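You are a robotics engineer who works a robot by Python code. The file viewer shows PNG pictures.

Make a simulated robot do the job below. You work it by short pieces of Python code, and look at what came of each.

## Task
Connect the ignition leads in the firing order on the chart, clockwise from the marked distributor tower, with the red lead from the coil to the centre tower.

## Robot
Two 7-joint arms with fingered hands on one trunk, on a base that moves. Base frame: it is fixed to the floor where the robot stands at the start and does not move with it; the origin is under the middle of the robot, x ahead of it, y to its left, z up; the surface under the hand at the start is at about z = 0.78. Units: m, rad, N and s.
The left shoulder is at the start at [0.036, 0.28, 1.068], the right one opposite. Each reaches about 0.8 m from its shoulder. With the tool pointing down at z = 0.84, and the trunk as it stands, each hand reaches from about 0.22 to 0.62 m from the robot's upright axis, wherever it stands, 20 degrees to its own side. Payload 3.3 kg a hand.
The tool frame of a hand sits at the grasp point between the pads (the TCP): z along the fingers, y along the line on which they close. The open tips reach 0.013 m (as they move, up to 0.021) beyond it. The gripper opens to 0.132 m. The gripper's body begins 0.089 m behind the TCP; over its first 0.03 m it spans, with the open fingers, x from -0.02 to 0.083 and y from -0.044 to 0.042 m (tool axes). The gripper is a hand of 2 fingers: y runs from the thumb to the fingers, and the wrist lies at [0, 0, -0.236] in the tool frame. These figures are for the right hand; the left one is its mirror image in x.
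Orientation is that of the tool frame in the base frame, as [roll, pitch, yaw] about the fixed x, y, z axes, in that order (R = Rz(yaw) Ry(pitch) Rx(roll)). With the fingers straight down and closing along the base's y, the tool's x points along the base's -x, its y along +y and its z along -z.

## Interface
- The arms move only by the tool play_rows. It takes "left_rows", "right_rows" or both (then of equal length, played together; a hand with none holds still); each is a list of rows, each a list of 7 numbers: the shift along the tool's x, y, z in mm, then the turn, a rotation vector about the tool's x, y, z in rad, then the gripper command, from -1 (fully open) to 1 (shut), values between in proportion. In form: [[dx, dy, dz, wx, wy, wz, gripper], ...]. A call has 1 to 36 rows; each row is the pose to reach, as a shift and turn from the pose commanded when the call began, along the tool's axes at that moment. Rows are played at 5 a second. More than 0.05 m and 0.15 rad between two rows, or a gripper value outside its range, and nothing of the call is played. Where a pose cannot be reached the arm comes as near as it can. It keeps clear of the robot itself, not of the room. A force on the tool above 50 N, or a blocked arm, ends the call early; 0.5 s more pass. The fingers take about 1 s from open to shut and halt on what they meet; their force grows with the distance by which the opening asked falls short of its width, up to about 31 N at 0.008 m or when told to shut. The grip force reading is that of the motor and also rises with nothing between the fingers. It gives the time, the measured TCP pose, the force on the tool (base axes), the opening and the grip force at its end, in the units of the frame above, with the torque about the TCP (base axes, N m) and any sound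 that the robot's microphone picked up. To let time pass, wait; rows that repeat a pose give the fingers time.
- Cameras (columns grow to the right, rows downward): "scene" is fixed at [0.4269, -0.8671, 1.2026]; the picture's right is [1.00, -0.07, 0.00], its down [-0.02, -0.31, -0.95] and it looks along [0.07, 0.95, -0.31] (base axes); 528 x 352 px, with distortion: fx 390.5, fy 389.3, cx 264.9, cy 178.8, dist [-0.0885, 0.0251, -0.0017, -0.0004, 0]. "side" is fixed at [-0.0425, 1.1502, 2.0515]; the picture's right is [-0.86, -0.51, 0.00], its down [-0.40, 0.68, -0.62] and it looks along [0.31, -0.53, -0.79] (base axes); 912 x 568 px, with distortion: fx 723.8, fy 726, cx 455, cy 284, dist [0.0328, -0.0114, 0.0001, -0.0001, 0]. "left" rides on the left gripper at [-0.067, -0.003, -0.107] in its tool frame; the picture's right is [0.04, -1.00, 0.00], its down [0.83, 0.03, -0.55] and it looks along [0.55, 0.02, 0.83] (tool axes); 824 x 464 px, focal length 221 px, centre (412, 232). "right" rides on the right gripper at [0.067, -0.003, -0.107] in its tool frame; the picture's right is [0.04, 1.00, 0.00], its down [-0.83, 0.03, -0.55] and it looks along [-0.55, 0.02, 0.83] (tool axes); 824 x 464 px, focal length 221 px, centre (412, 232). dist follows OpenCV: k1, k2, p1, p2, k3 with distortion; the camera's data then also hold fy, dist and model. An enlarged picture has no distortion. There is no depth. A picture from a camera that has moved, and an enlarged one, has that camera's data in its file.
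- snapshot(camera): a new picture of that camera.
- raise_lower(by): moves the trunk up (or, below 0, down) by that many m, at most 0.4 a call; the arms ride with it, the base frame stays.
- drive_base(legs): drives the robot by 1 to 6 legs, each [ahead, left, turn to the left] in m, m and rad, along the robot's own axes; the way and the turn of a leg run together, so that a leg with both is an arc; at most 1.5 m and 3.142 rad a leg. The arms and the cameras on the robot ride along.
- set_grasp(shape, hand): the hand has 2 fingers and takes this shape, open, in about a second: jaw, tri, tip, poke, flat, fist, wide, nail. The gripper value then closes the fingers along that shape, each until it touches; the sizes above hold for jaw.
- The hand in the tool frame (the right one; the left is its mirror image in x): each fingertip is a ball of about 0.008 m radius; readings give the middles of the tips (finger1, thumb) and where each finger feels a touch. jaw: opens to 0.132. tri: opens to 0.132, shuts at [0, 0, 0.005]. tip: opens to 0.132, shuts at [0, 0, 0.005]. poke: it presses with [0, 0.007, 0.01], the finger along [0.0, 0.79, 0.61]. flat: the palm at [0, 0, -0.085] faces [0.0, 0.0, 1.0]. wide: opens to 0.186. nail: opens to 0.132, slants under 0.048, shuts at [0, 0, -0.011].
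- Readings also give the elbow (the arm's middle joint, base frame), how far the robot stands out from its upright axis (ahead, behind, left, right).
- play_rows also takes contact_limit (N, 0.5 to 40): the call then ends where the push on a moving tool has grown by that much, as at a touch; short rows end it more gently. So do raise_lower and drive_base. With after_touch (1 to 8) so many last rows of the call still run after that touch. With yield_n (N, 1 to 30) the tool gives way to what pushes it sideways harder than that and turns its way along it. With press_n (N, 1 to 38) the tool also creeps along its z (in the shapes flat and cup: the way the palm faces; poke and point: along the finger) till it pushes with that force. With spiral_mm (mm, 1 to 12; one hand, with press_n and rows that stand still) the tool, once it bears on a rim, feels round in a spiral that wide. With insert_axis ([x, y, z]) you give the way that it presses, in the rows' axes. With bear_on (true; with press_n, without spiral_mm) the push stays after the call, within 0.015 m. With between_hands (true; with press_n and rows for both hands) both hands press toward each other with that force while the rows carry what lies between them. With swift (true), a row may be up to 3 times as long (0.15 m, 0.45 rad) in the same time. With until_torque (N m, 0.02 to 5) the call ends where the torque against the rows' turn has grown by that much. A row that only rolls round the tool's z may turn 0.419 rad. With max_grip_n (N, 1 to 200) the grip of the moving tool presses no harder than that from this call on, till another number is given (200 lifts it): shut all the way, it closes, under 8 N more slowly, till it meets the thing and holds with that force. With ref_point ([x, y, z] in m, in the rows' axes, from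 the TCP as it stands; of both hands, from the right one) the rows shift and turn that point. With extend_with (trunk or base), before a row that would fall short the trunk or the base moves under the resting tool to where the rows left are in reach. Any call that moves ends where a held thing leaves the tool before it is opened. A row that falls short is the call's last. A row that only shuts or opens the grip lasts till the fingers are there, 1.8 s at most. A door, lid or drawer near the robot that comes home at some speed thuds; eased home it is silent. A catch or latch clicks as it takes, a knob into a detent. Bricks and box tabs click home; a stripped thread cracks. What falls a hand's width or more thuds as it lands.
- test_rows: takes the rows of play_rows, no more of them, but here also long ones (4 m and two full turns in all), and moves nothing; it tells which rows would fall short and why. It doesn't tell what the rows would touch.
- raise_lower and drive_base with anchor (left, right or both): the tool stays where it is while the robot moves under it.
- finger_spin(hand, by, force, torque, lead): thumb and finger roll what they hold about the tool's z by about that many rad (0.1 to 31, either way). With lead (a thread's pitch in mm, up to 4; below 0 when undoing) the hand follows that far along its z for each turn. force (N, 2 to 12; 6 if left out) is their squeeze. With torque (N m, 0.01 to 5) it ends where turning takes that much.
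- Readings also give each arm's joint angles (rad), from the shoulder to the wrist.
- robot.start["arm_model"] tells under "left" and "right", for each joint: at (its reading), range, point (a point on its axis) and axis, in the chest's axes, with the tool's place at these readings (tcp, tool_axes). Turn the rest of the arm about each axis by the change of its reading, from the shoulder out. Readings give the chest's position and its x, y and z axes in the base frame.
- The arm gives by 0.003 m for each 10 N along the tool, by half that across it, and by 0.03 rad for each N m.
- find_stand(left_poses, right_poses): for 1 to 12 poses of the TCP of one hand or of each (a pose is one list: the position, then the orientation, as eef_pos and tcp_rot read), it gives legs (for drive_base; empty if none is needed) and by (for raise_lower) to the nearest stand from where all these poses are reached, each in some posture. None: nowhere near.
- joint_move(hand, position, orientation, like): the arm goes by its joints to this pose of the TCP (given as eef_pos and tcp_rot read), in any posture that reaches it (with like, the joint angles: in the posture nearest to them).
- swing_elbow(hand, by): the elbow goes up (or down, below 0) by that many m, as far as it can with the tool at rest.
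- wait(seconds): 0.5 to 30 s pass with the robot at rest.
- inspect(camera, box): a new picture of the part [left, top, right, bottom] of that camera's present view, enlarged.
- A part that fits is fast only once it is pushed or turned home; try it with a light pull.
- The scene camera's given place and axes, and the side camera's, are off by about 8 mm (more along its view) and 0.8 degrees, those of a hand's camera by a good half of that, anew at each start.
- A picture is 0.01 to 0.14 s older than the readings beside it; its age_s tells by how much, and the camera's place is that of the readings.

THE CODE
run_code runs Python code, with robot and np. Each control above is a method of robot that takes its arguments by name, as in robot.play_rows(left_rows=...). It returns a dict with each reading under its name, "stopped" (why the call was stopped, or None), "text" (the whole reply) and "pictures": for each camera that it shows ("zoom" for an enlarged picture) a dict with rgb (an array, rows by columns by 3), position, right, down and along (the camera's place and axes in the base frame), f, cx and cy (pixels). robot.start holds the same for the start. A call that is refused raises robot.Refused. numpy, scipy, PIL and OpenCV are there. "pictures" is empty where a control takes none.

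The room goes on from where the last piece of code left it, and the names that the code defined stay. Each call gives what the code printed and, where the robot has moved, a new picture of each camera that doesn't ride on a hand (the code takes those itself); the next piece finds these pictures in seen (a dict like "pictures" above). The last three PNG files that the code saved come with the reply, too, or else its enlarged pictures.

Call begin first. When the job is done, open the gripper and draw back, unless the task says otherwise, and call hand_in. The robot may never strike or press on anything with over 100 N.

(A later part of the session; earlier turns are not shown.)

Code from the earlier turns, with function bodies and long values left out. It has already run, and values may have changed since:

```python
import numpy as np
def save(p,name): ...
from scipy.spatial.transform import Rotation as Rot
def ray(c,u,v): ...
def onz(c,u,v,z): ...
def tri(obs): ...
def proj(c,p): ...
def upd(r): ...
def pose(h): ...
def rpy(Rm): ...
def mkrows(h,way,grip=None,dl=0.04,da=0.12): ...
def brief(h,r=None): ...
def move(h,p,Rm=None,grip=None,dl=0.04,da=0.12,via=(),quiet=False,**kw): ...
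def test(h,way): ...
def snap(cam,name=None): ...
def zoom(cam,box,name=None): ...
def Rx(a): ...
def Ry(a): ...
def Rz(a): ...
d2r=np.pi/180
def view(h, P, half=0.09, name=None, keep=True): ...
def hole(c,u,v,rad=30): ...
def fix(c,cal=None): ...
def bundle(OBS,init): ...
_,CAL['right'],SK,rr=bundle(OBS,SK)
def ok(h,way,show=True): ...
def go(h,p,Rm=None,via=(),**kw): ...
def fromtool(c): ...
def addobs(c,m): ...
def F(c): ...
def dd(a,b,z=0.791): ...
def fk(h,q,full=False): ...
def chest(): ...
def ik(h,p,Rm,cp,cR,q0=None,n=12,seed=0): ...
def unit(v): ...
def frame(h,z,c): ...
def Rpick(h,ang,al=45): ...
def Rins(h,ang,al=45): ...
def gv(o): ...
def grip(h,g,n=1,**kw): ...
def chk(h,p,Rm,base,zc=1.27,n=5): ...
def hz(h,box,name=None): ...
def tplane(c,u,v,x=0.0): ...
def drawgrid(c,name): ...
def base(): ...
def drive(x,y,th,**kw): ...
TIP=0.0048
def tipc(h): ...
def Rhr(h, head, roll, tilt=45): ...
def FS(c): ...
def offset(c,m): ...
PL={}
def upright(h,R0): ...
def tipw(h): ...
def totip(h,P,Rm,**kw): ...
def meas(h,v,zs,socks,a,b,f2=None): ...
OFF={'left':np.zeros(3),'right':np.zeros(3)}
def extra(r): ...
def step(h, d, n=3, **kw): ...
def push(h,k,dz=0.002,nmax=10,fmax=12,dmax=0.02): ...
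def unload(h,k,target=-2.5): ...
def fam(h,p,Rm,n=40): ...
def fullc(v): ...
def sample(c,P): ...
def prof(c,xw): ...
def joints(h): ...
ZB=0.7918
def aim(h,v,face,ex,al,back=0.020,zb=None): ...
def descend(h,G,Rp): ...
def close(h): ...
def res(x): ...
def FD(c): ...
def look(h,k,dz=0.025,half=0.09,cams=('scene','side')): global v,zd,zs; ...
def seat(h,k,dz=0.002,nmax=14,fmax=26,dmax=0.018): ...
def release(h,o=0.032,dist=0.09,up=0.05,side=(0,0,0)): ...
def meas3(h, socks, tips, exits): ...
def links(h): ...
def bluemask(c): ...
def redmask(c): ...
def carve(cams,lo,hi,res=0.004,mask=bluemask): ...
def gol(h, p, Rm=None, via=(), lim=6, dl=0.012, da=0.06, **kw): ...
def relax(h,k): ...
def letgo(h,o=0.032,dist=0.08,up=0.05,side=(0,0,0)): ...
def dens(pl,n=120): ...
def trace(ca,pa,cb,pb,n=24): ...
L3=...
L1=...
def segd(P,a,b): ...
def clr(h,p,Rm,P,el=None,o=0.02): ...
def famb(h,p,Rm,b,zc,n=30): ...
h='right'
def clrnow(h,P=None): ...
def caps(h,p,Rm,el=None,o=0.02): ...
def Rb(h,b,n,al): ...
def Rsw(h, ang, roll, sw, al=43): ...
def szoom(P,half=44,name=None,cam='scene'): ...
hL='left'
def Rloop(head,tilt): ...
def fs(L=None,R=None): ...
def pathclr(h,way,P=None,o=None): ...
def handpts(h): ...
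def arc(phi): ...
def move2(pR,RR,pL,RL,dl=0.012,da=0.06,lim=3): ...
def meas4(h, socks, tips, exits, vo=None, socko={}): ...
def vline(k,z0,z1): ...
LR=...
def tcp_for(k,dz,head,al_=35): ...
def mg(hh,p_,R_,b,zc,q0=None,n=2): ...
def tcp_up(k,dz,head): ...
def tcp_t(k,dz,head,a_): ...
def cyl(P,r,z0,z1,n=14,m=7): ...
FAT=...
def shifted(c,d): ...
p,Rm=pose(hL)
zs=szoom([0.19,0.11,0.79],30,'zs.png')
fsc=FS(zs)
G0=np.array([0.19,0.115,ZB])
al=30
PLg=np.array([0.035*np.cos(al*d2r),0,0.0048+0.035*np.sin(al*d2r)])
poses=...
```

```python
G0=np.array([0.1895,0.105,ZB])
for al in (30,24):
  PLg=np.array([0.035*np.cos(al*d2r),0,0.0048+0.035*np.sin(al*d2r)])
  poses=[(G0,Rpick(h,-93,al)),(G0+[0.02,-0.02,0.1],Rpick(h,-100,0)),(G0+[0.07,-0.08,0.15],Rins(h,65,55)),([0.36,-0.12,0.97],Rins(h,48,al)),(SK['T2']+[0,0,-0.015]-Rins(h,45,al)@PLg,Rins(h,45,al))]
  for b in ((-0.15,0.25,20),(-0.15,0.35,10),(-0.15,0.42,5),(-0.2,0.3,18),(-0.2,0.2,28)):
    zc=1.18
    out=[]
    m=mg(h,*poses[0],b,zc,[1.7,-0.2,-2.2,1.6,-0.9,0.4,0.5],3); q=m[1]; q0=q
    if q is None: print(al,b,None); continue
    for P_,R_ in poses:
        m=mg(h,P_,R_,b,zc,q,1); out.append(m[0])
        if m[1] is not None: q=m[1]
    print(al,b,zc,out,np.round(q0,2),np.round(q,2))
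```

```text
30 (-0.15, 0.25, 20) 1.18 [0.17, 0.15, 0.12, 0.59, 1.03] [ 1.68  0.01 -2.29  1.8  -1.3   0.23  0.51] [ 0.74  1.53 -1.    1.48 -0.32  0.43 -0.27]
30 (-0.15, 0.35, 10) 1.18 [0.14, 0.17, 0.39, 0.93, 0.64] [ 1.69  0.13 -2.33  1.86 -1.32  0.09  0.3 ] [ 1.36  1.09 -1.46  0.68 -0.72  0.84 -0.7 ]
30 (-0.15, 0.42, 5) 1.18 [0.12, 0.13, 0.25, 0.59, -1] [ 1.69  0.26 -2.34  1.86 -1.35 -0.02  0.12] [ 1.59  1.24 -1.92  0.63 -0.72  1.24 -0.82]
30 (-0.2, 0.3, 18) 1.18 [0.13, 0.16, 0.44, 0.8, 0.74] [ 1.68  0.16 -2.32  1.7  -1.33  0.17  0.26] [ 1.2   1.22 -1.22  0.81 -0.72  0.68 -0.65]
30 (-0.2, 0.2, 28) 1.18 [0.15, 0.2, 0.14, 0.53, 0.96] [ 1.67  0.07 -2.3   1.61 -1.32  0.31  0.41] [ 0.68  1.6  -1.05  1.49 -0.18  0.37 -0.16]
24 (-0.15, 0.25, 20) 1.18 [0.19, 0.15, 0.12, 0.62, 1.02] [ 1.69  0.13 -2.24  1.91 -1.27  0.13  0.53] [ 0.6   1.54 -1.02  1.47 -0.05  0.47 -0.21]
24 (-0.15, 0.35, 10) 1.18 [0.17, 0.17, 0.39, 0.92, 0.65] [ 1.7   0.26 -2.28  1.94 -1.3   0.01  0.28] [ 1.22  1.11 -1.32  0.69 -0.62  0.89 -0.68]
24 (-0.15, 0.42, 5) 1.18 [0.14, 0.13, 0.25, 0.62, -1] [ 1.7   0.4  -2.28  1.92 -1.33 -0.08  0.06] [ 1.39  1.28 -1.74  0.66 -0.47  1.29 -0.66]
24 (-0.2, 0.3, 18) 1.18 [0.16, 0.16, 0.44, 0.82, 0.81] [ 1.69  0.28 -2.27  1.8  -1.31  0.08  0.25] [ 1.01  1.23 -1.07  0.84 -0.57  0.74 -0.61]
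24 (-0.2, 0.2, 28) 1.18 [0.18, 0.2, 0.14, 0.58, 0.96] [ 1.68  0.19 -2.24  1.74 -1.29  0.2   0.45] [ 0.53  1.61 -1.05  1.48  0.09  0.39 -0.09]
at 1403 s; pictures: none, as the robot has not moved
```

```python
grip(hL,gv(0.04),1)
gol(hL,[0.23,0.12,1.04],Rloop(-65,70),lim=4,dl=0.02)
r=upd(robot.raise_lower(by=0.18,contact_limit=6)); print(r['stopped'],chest()[0]); brief(h); brief(hL)
gol(hL,[0.16,0.42,1.12],Rloop(10,45),via=[([0.24,0.25,1.17],Rloop(-30,55))],lim=6,dl=0.025,da=0.1); joints(hL); joints(h)
for zc in (1.27,):
    for b in ((-0.15,0.33,12),(-0.12,0.3,12)):
        print(b,mg(h,G0,Rpick(h,-93,28),b,zc,[1.7,-0.2,-2.2,1.6,-0.9,0.4,0.5],3))
```

```text
left t 1404.8 pos [0.271, 0.0471, 1.0205] rot [-3.126, -1.358, -1.251] F [-0.2, -0.3, -0.1] T [-0.01, -0.01, -0.03] open 0.0339 gf 0.0 stop None
  tips [[-0.0004, 0.0212, 0.0032], [-0.0002, -0.0246, 0.0035]]
left t 1408.8 pos [0.231, 0.1209, 1.0402] rot [3.129, -1.222, -1.128] F [0.0, 0.0, 0.1] T [0.03, -0.03, -0.05] open 0.0402 gf 0.2 stop None
None [-0.1204  0.0001  1.2732]
right t 1420.6 pos [0.2398, -0.32, 1.3995] rot [-3.139, 0.847, -2.107] F [-0.4, 0.3, -0.5] T [0.03, 0.02, 0.0] open 0.0339 gf 0.1 stop None
left t 1420.6 pos [0.2313, 0.121, 1.2207] rot [-3.139, -1.224, -1.143] F [-0.5, 0.9, 0.1] T [0.01, 0.0, 0.03] open 0.0402 gf 0.0 stop None
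left hand would fall short: row 2, 3 (row 2: joint 3, 4 at its end (1 is at the shoulder); short by 0.055 m and 0.209 rad; the last pose is in reach with the trunk moved by -0.1 m; with extend_with the robot looks for a place from which the rows are in reach)
left fingertips at the last pose, as now bent (base frame): [[0.169, 0.394, 1.115], [0.16, 0.449, 1.116]]
Traceback (most recent call last):
  File "code258", line 4, in <module>
    gol(hL,[0.16,0.42,1.12],Rloop(10,45),via=[([0.24,0.25,1.17],Rloop(-30,55))],lim=6,dl=0.025,da=0.1); joints(hL); joints(h)
    ~~~^^^^^^^^^^^^^^^^^^^^^^^^^^^^^^^^^^^^^^^^^^^^^^^^^^^^^^^^^^^^^^^^^^^^^^^^^^^^^^^^^^^^^^^^^^^^^^^
  File "code93", line 5, in gol
    if not ok(h,[(q,Rq)]): raise RuntimeError('not reachable')
                           ^^^^^^^^^^^^^^^^^^^^^^^^^^^^^^^^^^^
RuntimeError: not reachable
at 1427 s; pictures: scene, side
```

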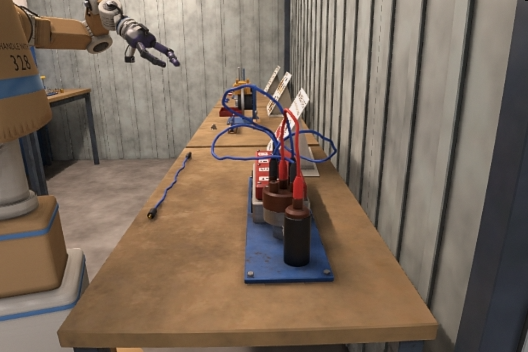

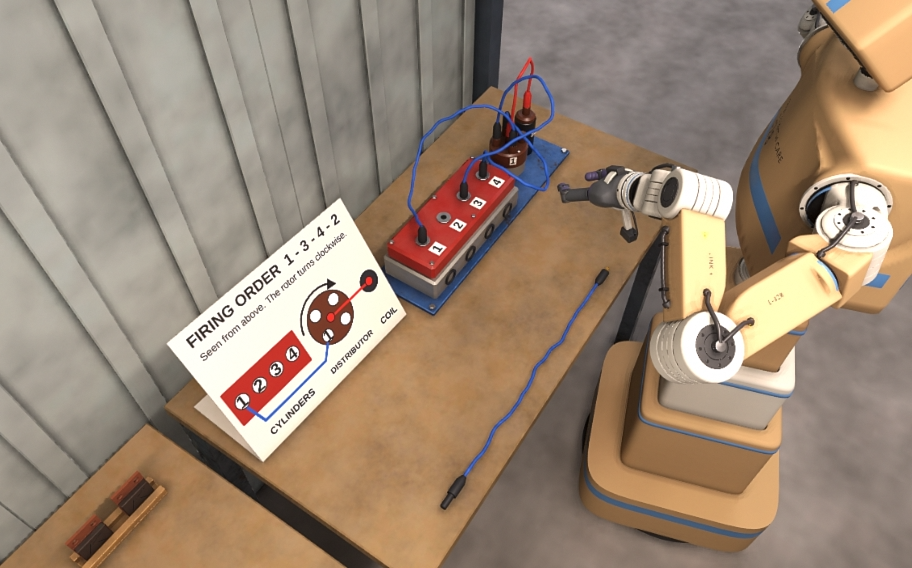

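```python
gol(hL,[0.27,0.40,1.17],Rloop(-10,55),lim=6,dl=0.025,da=0.1); joints(hL); joints(h)
gol(h,[0.32,-0.2,1.25],Rins(h,50,35),lim=6,dl=0.025,da=0.1); joints(h)
for zc in (1.27,):
    for b in ((-0.15,0.33,12),(-0.12,0.3,12)):
        print(b,mg(h,G0,Rpick(h,-93,28),b,zc,[1.7,-0.2,-2.2,1.6,-0.9,0.4,0.5],3))
r=drive(-0.15,0.33,12,contact_limit=6); print(r['text'].split('\n')[-1]); joints(h)
```

```text
left t 1433.4 pos [0.2707, 0.4005, 1.1687] rot [-3.134, -0.954, -0.183] F [-0.1, 0.1, 0.7] T [0.0, 0.03, -0.02] open 0.0402 gf 0.0 stop None
left [1.309, 1.15, -0.815, 2.173, -1.211, -0.276, 0.443] elbow [-0.1113, 0.559, 1.2537]
right [0.709, 2.403, -0.134, 1.766, -0.756, 1.285, 0.14] elbow [-0.0873, -0.4887, 1.4568]
right t 1442.7 pos [0.3212, -0.2012, 1.249] rot [-3.139, 0.961, -2.266] F [-0.6, -0.6, -0.7] T [-0.01, 0.02, -0.05] open 0.0339 gf 0.1 stop None
right [0.552, 1.977, -0.075, 2.377, -0.627, 0.293, 0.527] elbow [0.0104, -0.5309, 1.3815]
(-0.15, 0.33, 12) (0.12, array([ 1.37,  0.14, -2.26,  1.56, -1.34, -0.11,  0.18]), array([0.21, 0.1 , 1.19]))
(-0.12, 0.3, 12) (0.12, array([ 1.37,  0.03, -2.27,  1.6 , -1.34, -0.08,  0.33]), array([0.23, 0.1 , 1.19]))
base [-0.15, 0.3324, 0.211] stop None L [0.2676, 0.7128, 1.1693] R [0.2845, 0.1088, 1.25]
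stops so far: 1
right [0.548, 1.979, -0.073, 2.374, -0.627, 0.295, 0.527] elbow [-0.0439, -0.2065, 1.3836]
at 1451 s; pictures: scene, side
```

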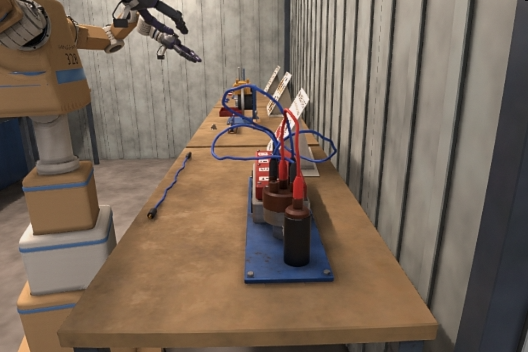

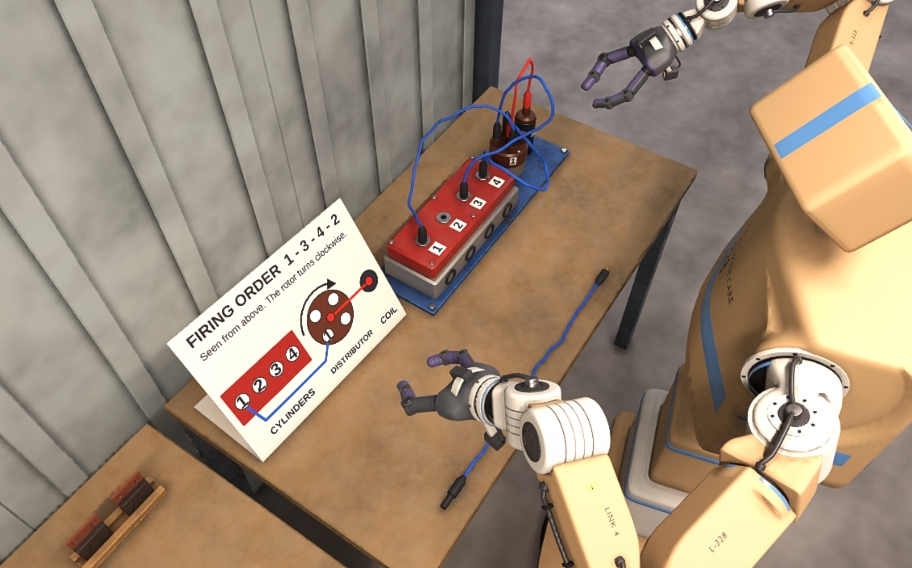

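```python
al=28
W=[([0.28,0.04,1.08],Rins(h,52,42)),([0.25,0.05,0.97],Rins(h,68,66)),([0.21,0.085,0.9],Rpick(h,-98,3)),(G0+[0,0,0.06],Rpick(h,-93,al))]
print(ok(h,W+[(G0,Rpick(h,-93,al))]))
print(robot.test_rows(right_rows=mkrows(h,W,None,0.1,0.3))['text'])
```

```text
True
every row is in reach
right fingertips at the last pose, as now bent (base frame): [[0.164, 0.106, 0.847], [0.214, 0.103, 0.847]]
at 1451 s; pictures: scene, side
```

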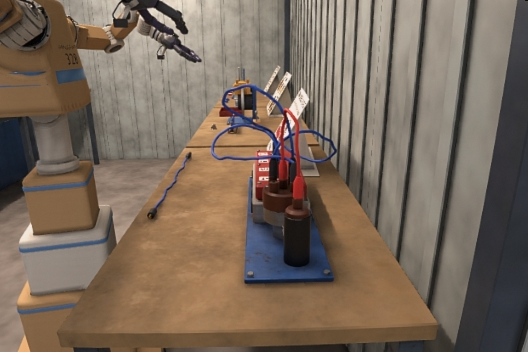

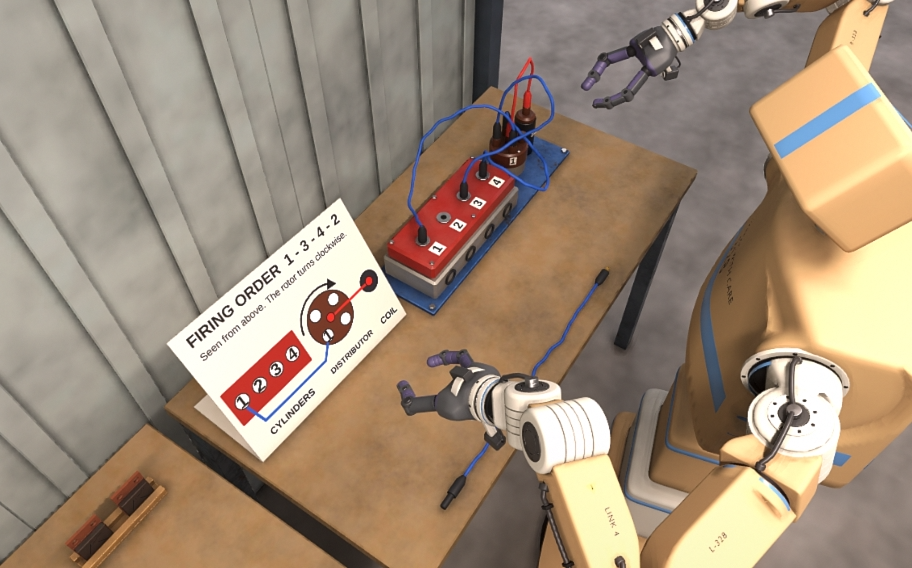

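```python
for P_,R_ in W:
    gol(h,P_,R_,lim=6,dl=0.02,da=0.08); joints(h)
v=view(h,G0,0.06,'a0.png')
zd=szoom(G0,50,'a2.png','side')
```

```text
right t 1458.4 pos [0.2788, 0.0415, 1.079] rot [-3.141, 0.844, -2.23] F [0.2, 0.4, -0.1] T [0.01, 0.05, 0.0] open 0.0339 gf 0.0 stop None
right [0.679, 1.915, -0.906, 2.258, -0.401, 0.232, -0.105] elbow [-0.0423, -0.2162, 1.3453]
right t 1463.3 pos [0.2497, 0.0495, 0.9707] rot [3.141, 0.419, -1.961] F [-0.4, 0.2, 0.0] T [-0.01, -0.04, -0.02] open 0.0339 gf 0.0 stop None
right [0.66, 1.37, -0.597, 2.126, -1.307, 0.021, -0.307] elbow [0.0544, -0.2011, 1.2292]
right t 1467.3 pos [0.2093, 0.0838, 0.9003] rot [3.141, -0.059, -1.71] F [0.3, 0.3, 0.2] T [-0.03, -0.01, 0.01] open 0.0339 gf 0.0 stop None
right [1.471, 0.867, -1.717, 2.115, -1.47, -0.18, 0.03] elbow [0.1806, -0.0917, 1.243]
right t 1470.7 pos [0.1916, 0.105, 0.851] rot [3.139, -0.488, -1.621] F [-0.4, 0.3, 0.2] T [0.01, -0.02, 0.0] open 0.0339 gf 0.0 stop None
right [1.538, 0.194, -2.229, 1.78, -1.395, -0.04, 0.288] elbow [0.2211, 0.0929, 1.2428]
at 1471 s; pictures: scene, side, a0.png, a2.png
```

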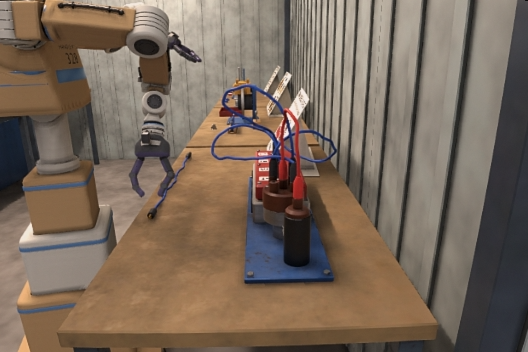

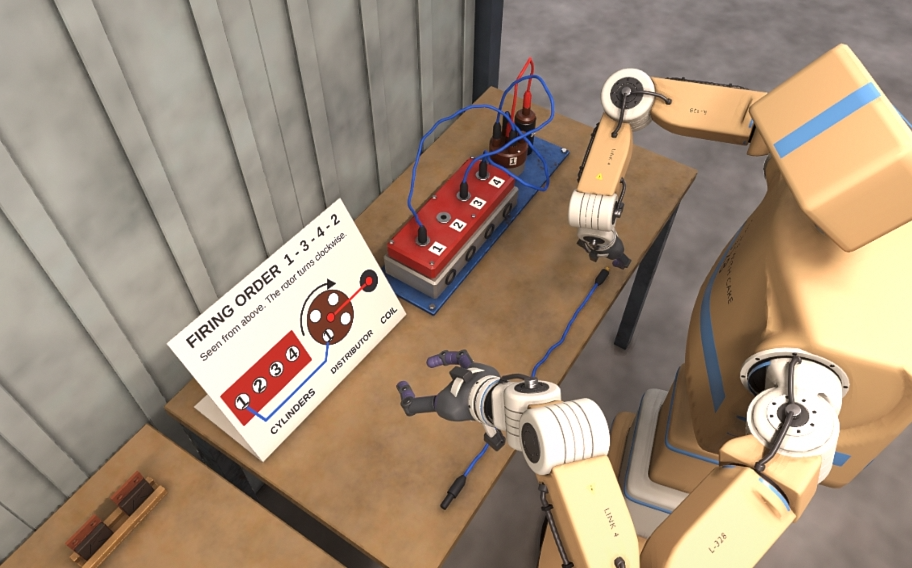

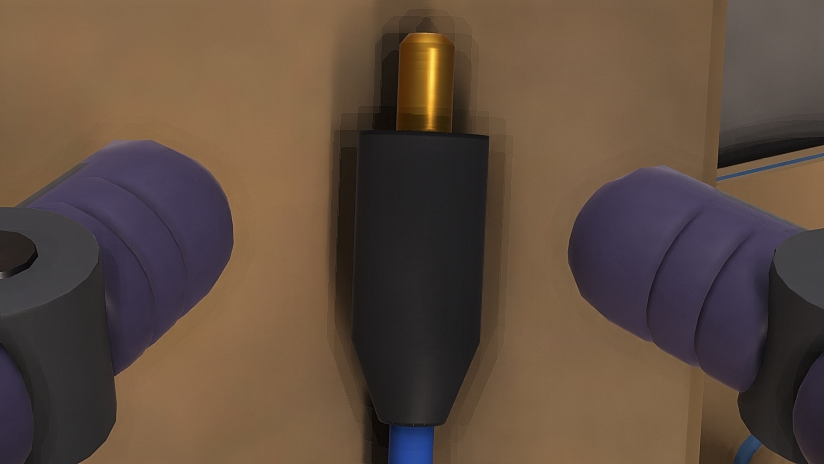

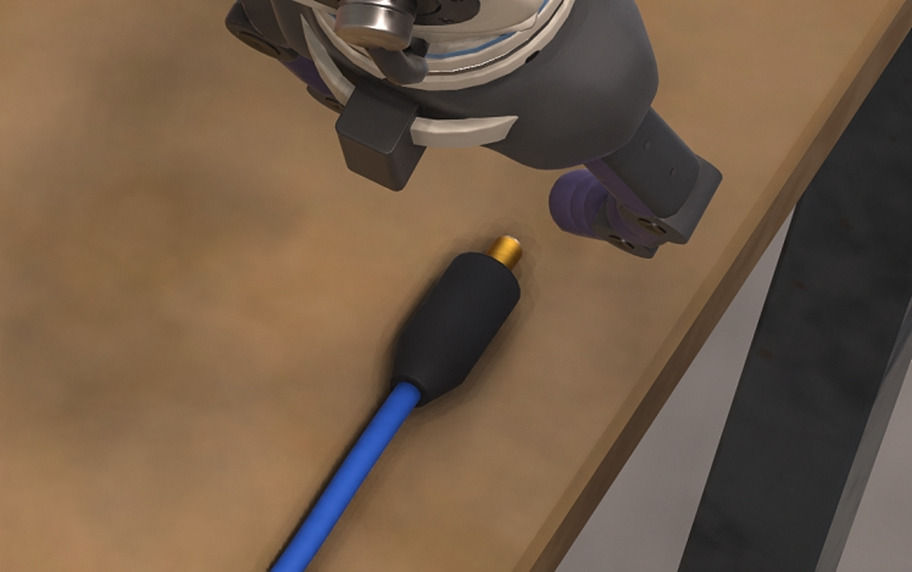

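```python
G,Rp=aim(h,v,(424,134),(412,424),al,back=0.021); print(G)
v=descend(h,G,Rp); joints(h)
zs=szoom(G,30,'a1.png')
```

```text
face [0.1873 0.0891 0.7918] exit [0.1893 0.1306 0.7918] len 0.04156493833273892 heading -92.79030439603184
[0.1883 0.1101 0.7918]
right t 1471.7 pos [0.1865, 0.1131, 0.8078] rot [3.137, -0.49, -1.621] F [-0.1, 0.7, 0.2] T [0.0, -0.01, 0.0] open 0.0339 gf 0.1 stop None
right t 1474.1 pos [0.1885, 0.1128, 0.7943] rot [-3.136, -0.488, -1.617] F [0.5, 0.4, 1.8] T [0.0, 0.05, 0.0] open 0.0347 gf 0.0 stop stopped in row 9 (right hand): the force on the tool changed by as much as was asked; the commanded pose now lies on the row's line, as far along as the tool got
tipc [0.1884 0.1106 0.7901] err [ 0.0895  0.4555 -1.7396]
right [1.442, 0.096, -2.353, 1.614, -1.262, -0.068, 0.251] elbow [0.2127, 0.1186, 1.2084]
at 1474 s; pictures: scene, side, a0.png, a1.png
```

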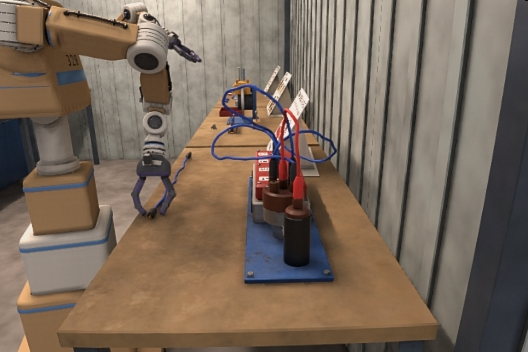

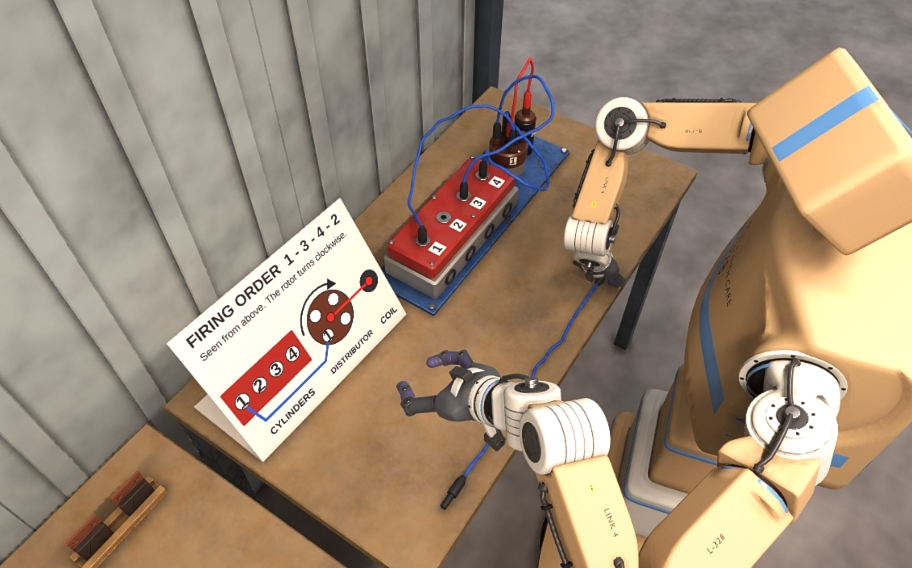

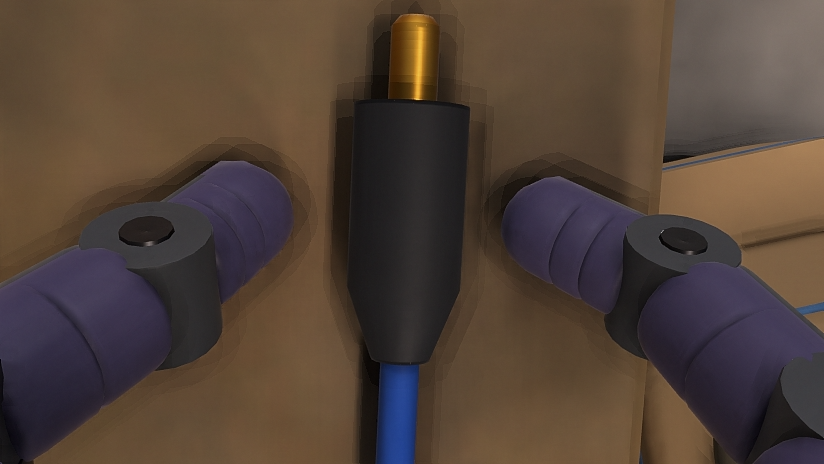

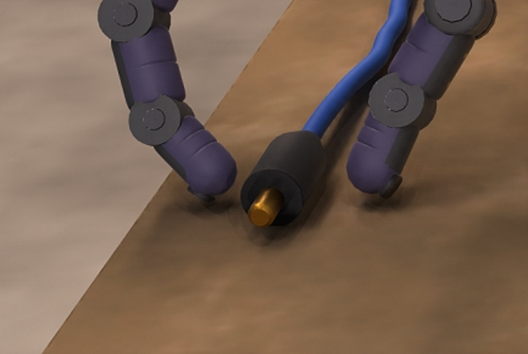

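```python
close(h)
PL[h]=dict(tip=np.array([0.035*np.cos(al*d2r),0,0.0048+0.035*np.sin(al*d2r)]),ax=np.array([np.cos(al*d2r),0,np.sin(al*d2r)]))
p,Rm=pose(h)
gol(h,p+[0,0,0.03],Rm,lim=4,dl=0.008)
v=view(h,tipc(h),0.07,'a0.png',keep=False); print(proj(F(v),tipw(h)))
zs=szoom(tipc(h),36,'a1.png')
```

```text
right t 1476.1 pos [0.1883, 0.1126, 0.7957] rot [-3.136, -0.488, -1.617] F [-0.1, 0.2, -0.1] T [0.02, 0.01, 0.02] open 0.0191 gf 0.0 stop None
  tips [[-0.0006, 0.019, 0.0064], [0.0003, -0.0188, 0.0054]]
right t 1477.3 pos [0.1883, 0.1125, 0.7955] rot [-3.136, -0.488, -1.617] F [0.0, 0.0, 0.2] T [0.0, 0.0, -0.02] open 0.0137 gf 30.8 stop None
  tips [[0.0004, 0.0151, 0.0051], [0.0003, -0.013, 0.0037]]
[[0.0003, 0.0098, 0.0051], [0.0003, -0.0078, 0.0043]]
right t 1478.9 pos [0.1893, 0.1113, 0.825] rot [-3.135, -0.489, -1.617] F [-0.9, 1.2, -0.5] T [0.02, -0.02, -0.02] open 0.0137 gf 31.5 stop None
[416.595   16.7719]
at 1479 s; pictures: scene, side, a0.png, a1.png
```

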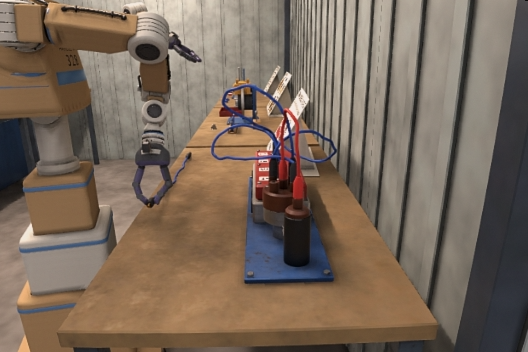

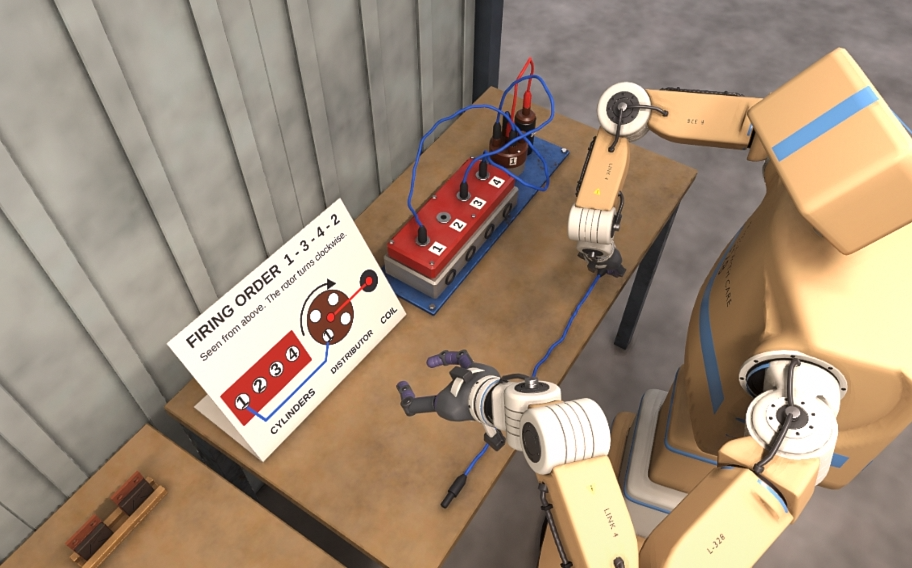

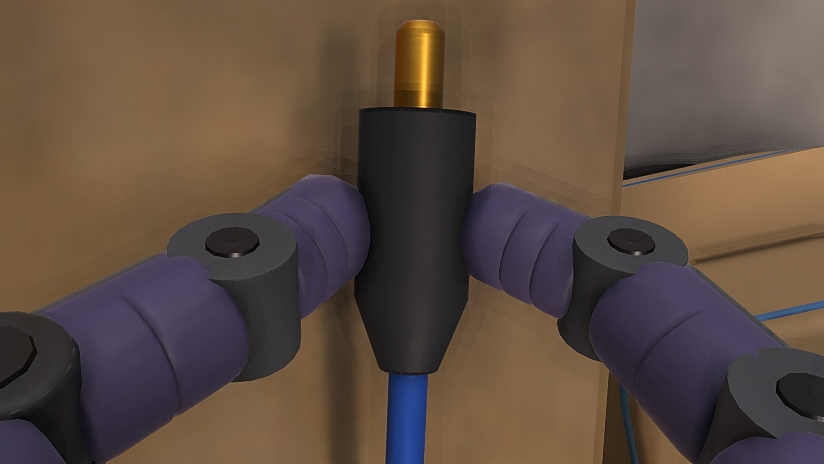

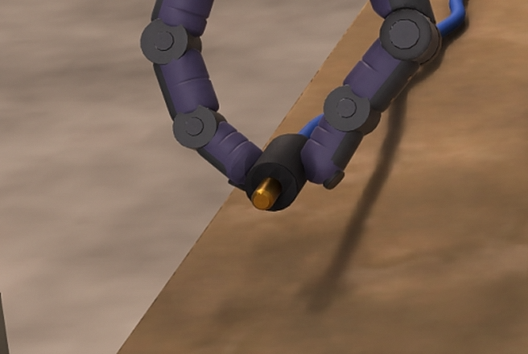

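```python
for P_,R_ in [([0.21,0.085,0.885],Rpick(h,-98,3)),([0.25,0.04,0.94],Rins(h,68,64)),([0.29,-0.02,0.96],Rins(h,50,al+6))]:
    gol(h,P_,R_,lim=3,dl=0.012,da=0.07); joints(h)
v=view(h,tipc(h),0.09,'a0.png',keep=False); print(proj(F(v),tipw(h)))
zs=szoom(tipc(h),60,'a1.png'); print(proj(FS(zs),tipw(h)-OFF[h]))
```

```text
right t 1482.1 pos [0.2099, 0.0869, 0.8847] rot [3.138, -0.049, -1.71] F [1.0, 0.0, -0.3] T [-0.05, 0.04, -0.03] open 0.0137 gf 30.9 stop None
right [1.756, 0.785, -2.189, 2.119, -1.127, -0.138, 0.049] elbow [0.1898, -0.0731, 1.2882]
right t 1486.8 pos [0.2482, 0.0405, 0.9404] rot [-3.138, 0.453, -1.957] F [0.2, -0.1, -0.6] T [-0.04, -0.01, -0.02] open 0.0137 gf 31.4 stop None
right [1.78, 1.48, -2.053, 2.094, -0.894, 0.045, -0.393] elbow [0.0449, -0.2052, 1.2674]
right t 1490.6 pos [0.2904, -0.0208, 0.9597] rot [3.132, 0.98, -2.269] F [0.6, -0.5, -0.8] T [-0.04, -0.05, 0.02] open 0.0137 gf 31.0 stop None
right [1.707, 1.801, -2.262, 1.874, -0.227, 0.389, -0.545] elbow [-0.0486, -0.2244, 1.2428]
[407.5278  74.7086]
[275.5707 229.8949]
at 1492 s; pictures: scene, side, a0.png, a1.png
```

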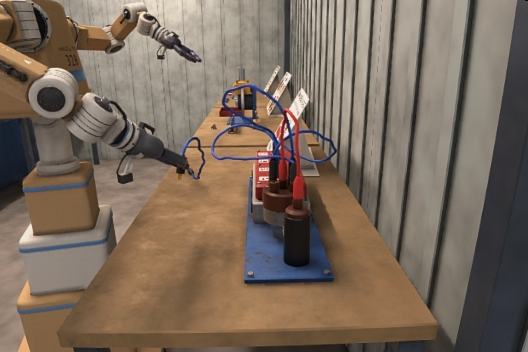

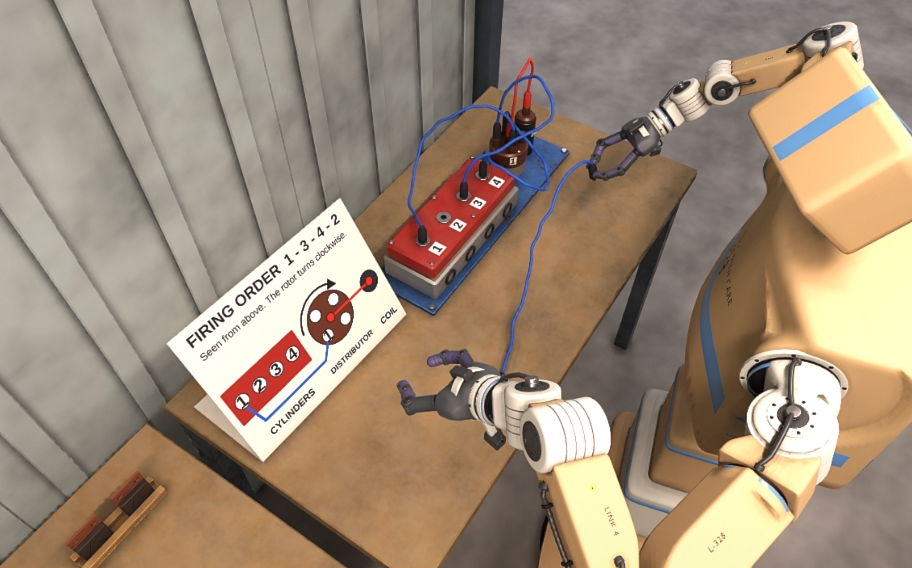

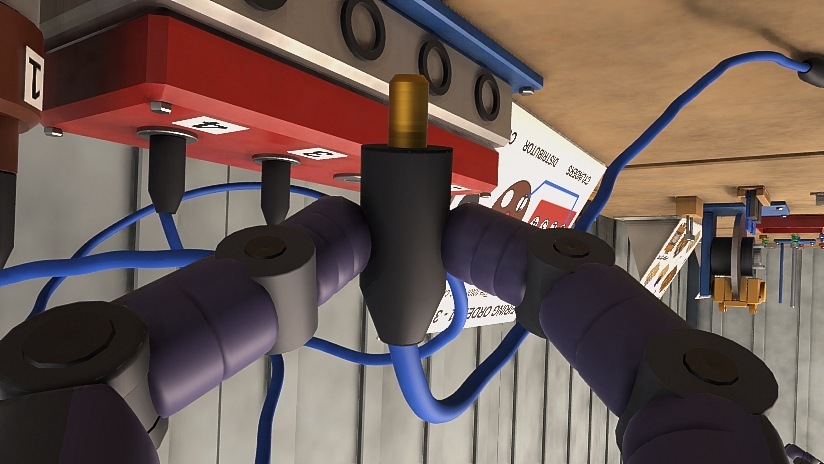

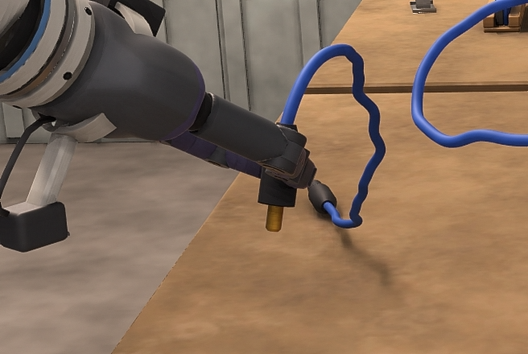

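```python
r=drive(-0.11,0.15,10,contact_limit=3); print(r['text'].split('\n')[-1],extra(r)); joints(h); brief(h)
B2L=np.array([[0.537,-0.077,0.976],[0.517,-0.048,0.985],[0.49,-0.035,0.983],[0.44,-0.015,0.975],[0.40,0.0,0.97],[0.37,0.04,0.975],[0.38,0.09,1.01],[0.43,0.09,1.035],[0.49,0.07,1.02],[0.52,0.06,0.95]])
OBS2=np.vstack([L1,L3,LR,dens(B2L,30),FAT])
for hd in (35,42,50,58):
    W=[tcp_t('T2',0.015,hd,al),tcp_t('T2',-0.018,hd,al)]
    print(hd,[sorted((b,a) for a,b in clr(h,*w,OBS2,None,0.0174).items())[:2] for w in W],ok(h,W))
```

```text
base [-0.1105, 0.1528, 0.176] stop None L [0.3196, 0.5185, 1.1672] R [0.3181, -0.2158, 0.9595]
stops so far: 1 []
right [1.709, 1.801, -2.262, 1.876, -0.225, 0.389, -0.545] elbow [-0.029, -0.411, 1.2428]
right t 1499.6 pos [0.3181, -0.2158, 0.9595] rot [3.134, 0.98, -2.305] F [0.3, -0.7, 0.4] T [0.01, 0.02, 0.0] open 0.0134 gf 31.2 stop None
35 [[(0.017, 'ftip'), (0.019, 'ttip')], [(0.013, 'ftip'), (0.015, 'ttip')]] True
42 [[(0.018, 'ttip'), (0.019, 'ftip')], [(0.013, 'ttip'), (0.015, 'ftip')]] True
50 [[(0.016, 'ttip'), (0.02, 'ftip')], [(0.011, 'ttip'), (0.017, 'ftip')]] True
58 [[(0.014, 'ttip'), (0.019, 'tmid')], [(0.01, 'ttip'), (0.013, 'tmid')]] True
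at 1500 s; pictures: scene, side
```

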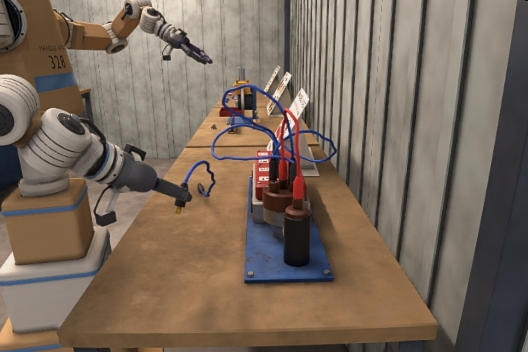

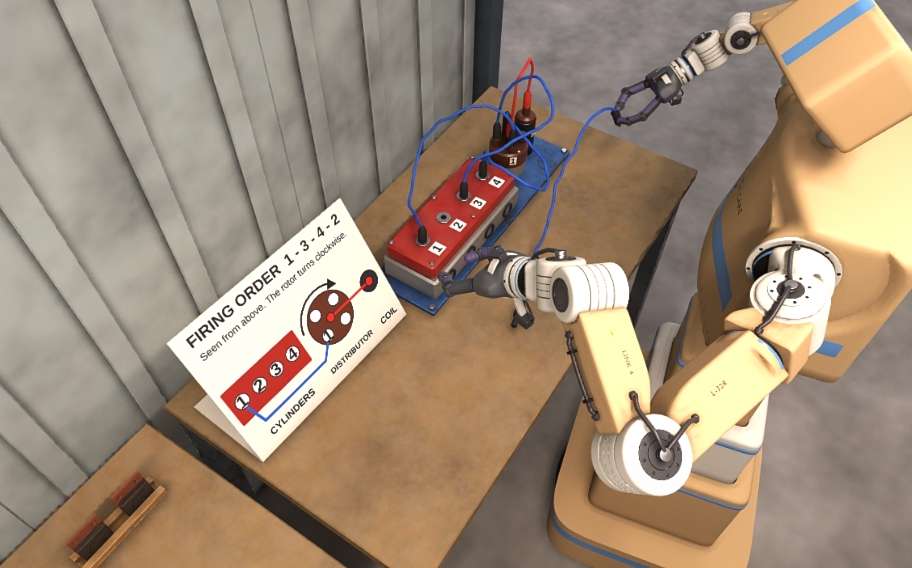

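```python
gol(h,[0.43,-0.145,0.985],Rins(h,50,al),lim=3,dl=0.01); joints(h)
v=view(h,tipc(h)+[0.01,0.01,-0.01],0.11,'a0.png',keep=False); print(proj(F(v),tipw(h)))
zs=szoom([0.44,-0.1,0.98],70,'a1.png'); print(proj(FS(zs),tipw(h)-OFF[h]))
zd=szoom([0.44,-0.03,0.98],100,'a2.png','side')
```

```text
right t 1506.2 pos [0.4296, -0.1441, 0.9861] rot [-3.141, 1.078, -2.276] F [0.7, 0.4, 0.1] T [-0.01, -0.04, -0.02] open 0.0135 gf 31.1 stop None
right [1.628, 1.388, -2.241, 1.682, 0.073, 0.333, -0.258] elbow [0.0877, -0.3829, 1.2468]
[415.1909 117.3851]
[265.0632 247.0361]
at 1506 s; pictures: scene, side, a0.png, a1.png, a2.png
```

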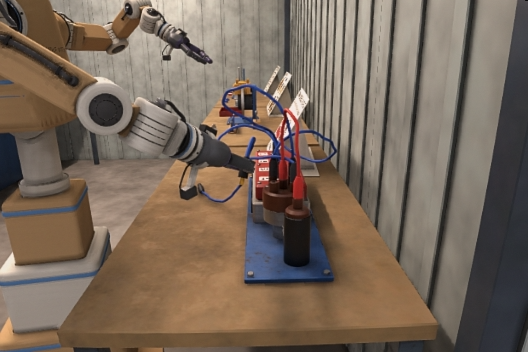

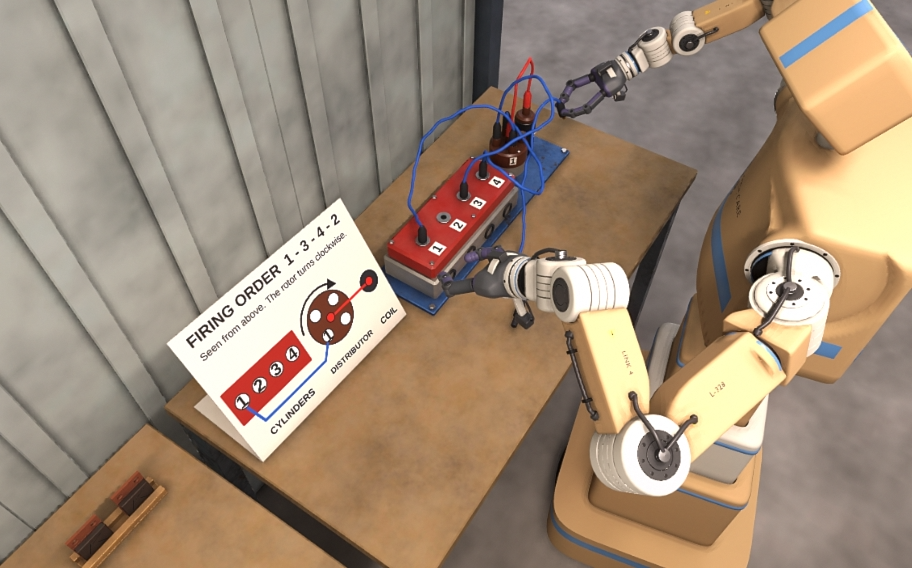

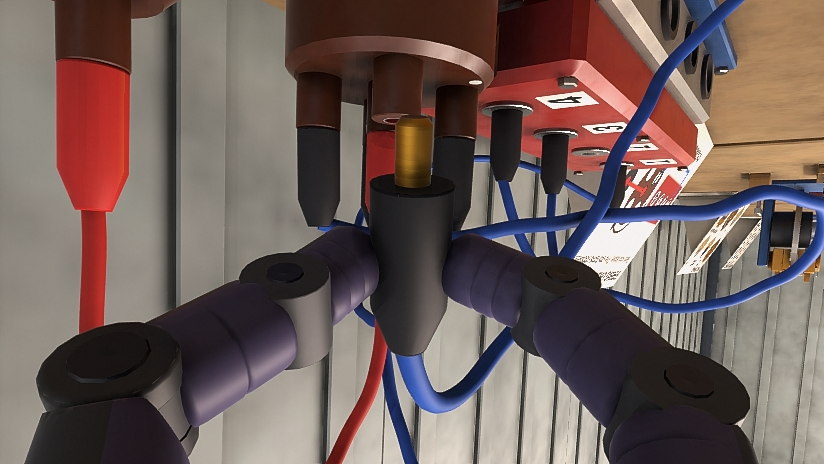

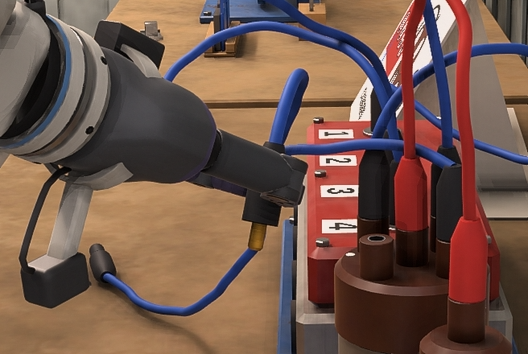

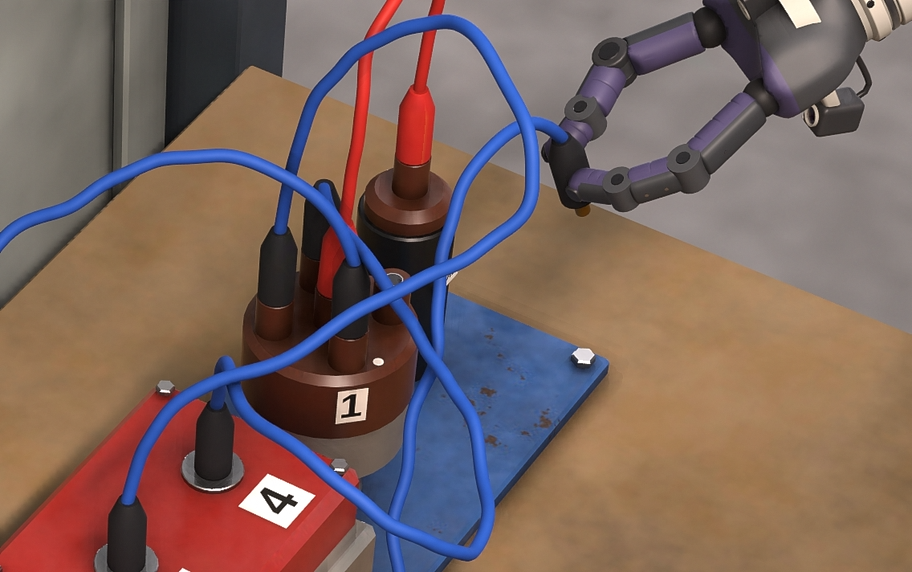

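```python
gol(h,[0.468,-0.105,0.985],Rins(h,55,20),lim=3,dl=0.006,da=0.04); joints(h)
v=view(h,tipc(h)+[0.01,0.01,-0.015],0.09,'a0.png',keep=False); print(proj(F(v),tipw(h)))
zs=szoom([0.47,-0.09,0.98],55,'a1.png'); print(proj(FS(zs),tipw(h)-OFF[h]))
zd=szoom([0.46,-0.05,0.98],85,'a2.png','side')
```

```text
right t 1508.9 pos [0.4686, -0.1068, 0.9845] rot [3.135, 1.225, -2.183] F [0.3, -1.0, -1.5] T [-0.06, -0.01, 0.05] open 0.0134 gf 30.9 stop None
right [1.4, 1.171, -2.154, 1.408, 0.38, 0.496, -0.147] elbow [0.1338, -0.348, 1.2252]
[427.197  134.2672]
[292.3636 239.2978]
at 1509 s; pictures: scene, side, a0.png, a1.png, a2.png
```

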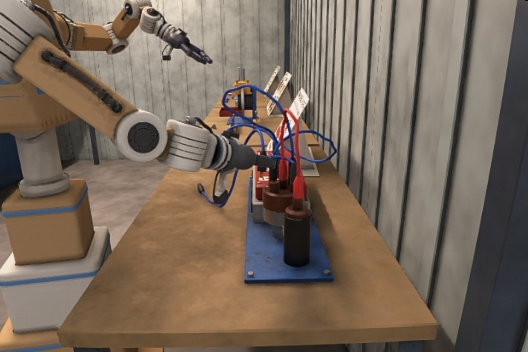

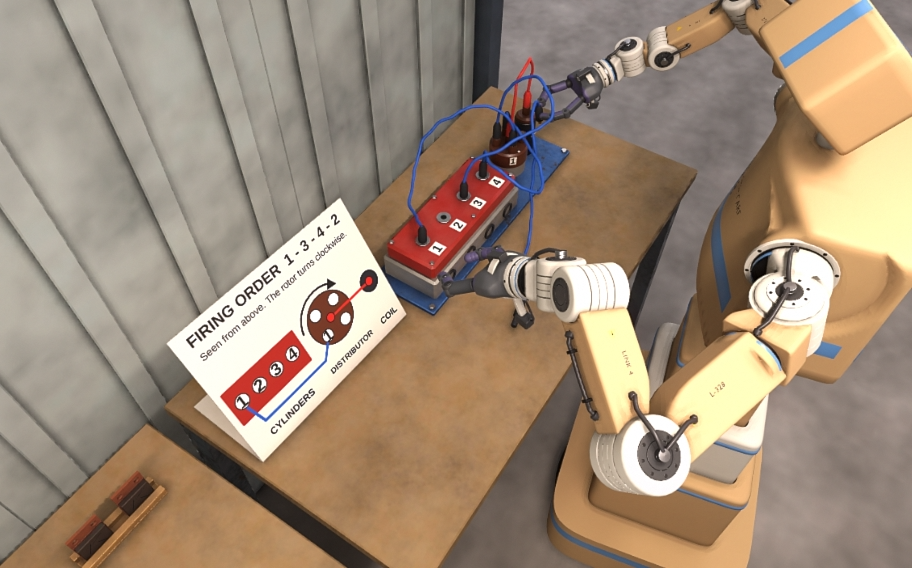

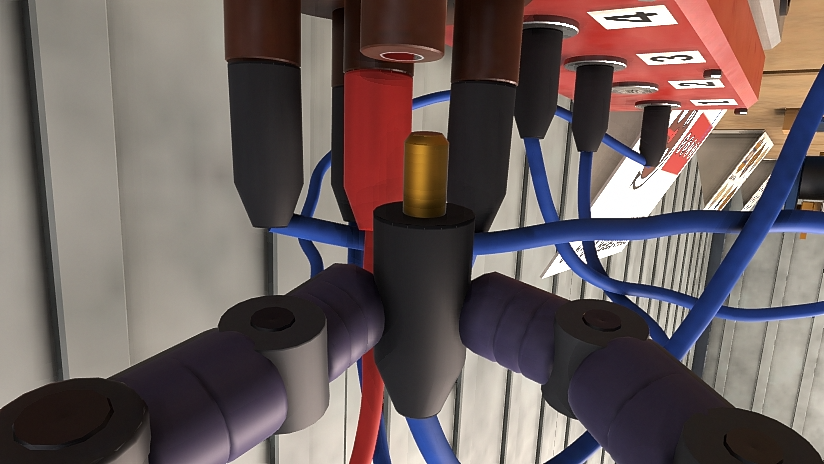

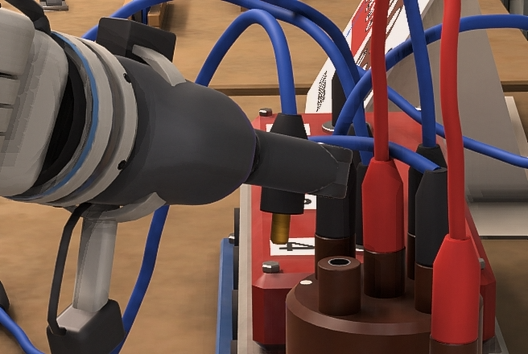

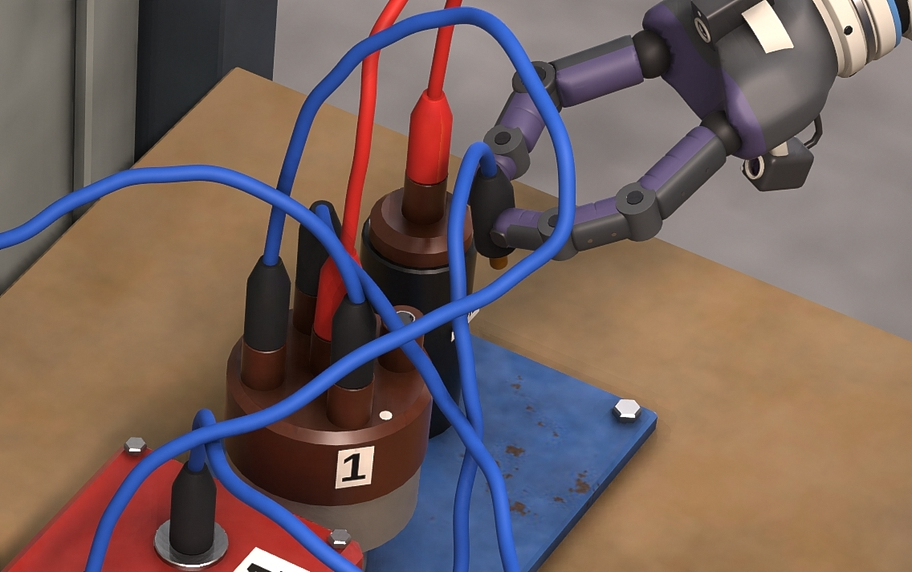

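```python
tp=meas4(h,{'T2':(402,55)},dict(h=(427,134),s=(280,241),d=(499,265)),dict(h=(417,412),s=(289,117),d=(488,172)))
Ri=upright(h,pose(h)[1]); print('tilt corr',np.degrees(Rot.from_matrix(Ri@pose(h)[1].T).as_rotvec()))
Ri=Rz(-3*d2r)@Ri
P_=SK['T2']+OFF[h]+[0,0,0.012]-Ri@PL[h]['tip']
print(sorted((b,a) for a,b in clr(h,P_,Ri,OBS2+OFF[h],None,0.0174).items())[:3],sorted((b,a) for a,b in clr(h,P_-[0,0,0.028],Ri,OBS2+OFF[h],None,0.0174).items())[:3],ok(h,[(P_,Ri),(P_-[0,0,0.035],Ri)]))
gol(h,P_,Ri,lim=3,dl=0.004,da=0.03); joints(h)
look(h,'T2',0.025,0.08)
```

```text
off [ 0.0015 -0.0027 -0.0026] other [-0.0011  0.0024 -0.0018] tip [ 0.4654 -0.1067  0.9519] axis [-0.1001 -0.1635 -0.9814] len 0.0547 res [-0.4 -0.7 -0.  -0.   0.  -0.  -0.4 -0.2  0.3  0.6 -0.2  1.4 -0.6 -0.5  0.2 -0.4  0.9 -0.5  0.9 -0. ] 
 tool {'tip': array([ 0.0342, -0.0002,  0.009 ]), 'ax': array([ 0.9882, -0.0131,  0.1526])} al 8.77552223155311
tilt corr [ 9.4277 -5.771   0.    ]
[(0.016, 'ttip'), (0.021, 'ftip'), (0.022, 'tmid')] [(0.013, 'ttip'), (0.018, 'ftip'), (0.018, 'tmid')] True
right t 1511.4 pos [0.4913, -0.0801, 0.9773] rot [3.062, 1.415, -2.311] F [0.5, 0.0, -0.3] T [0.0, -0.03, 0.01] open 0.0134 gf 30.5 stop None
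right [1.094, 1.005, -1.972, 1.19, 0.693, 0.482, -0.035] elbow [0.1495, -0.3196, 1.1749]
hand: hole [403.2456  77.1234] tip [414.8734 158.9725]
scene: hole [292.9438 232.263 ] tip [286.2449 197.2175]
side: hole [449.8909 342.9416] tip [456.7398 320.6097]
at 1511 s; pictures: scene, side, a0.png, a1.png, a2.png
```

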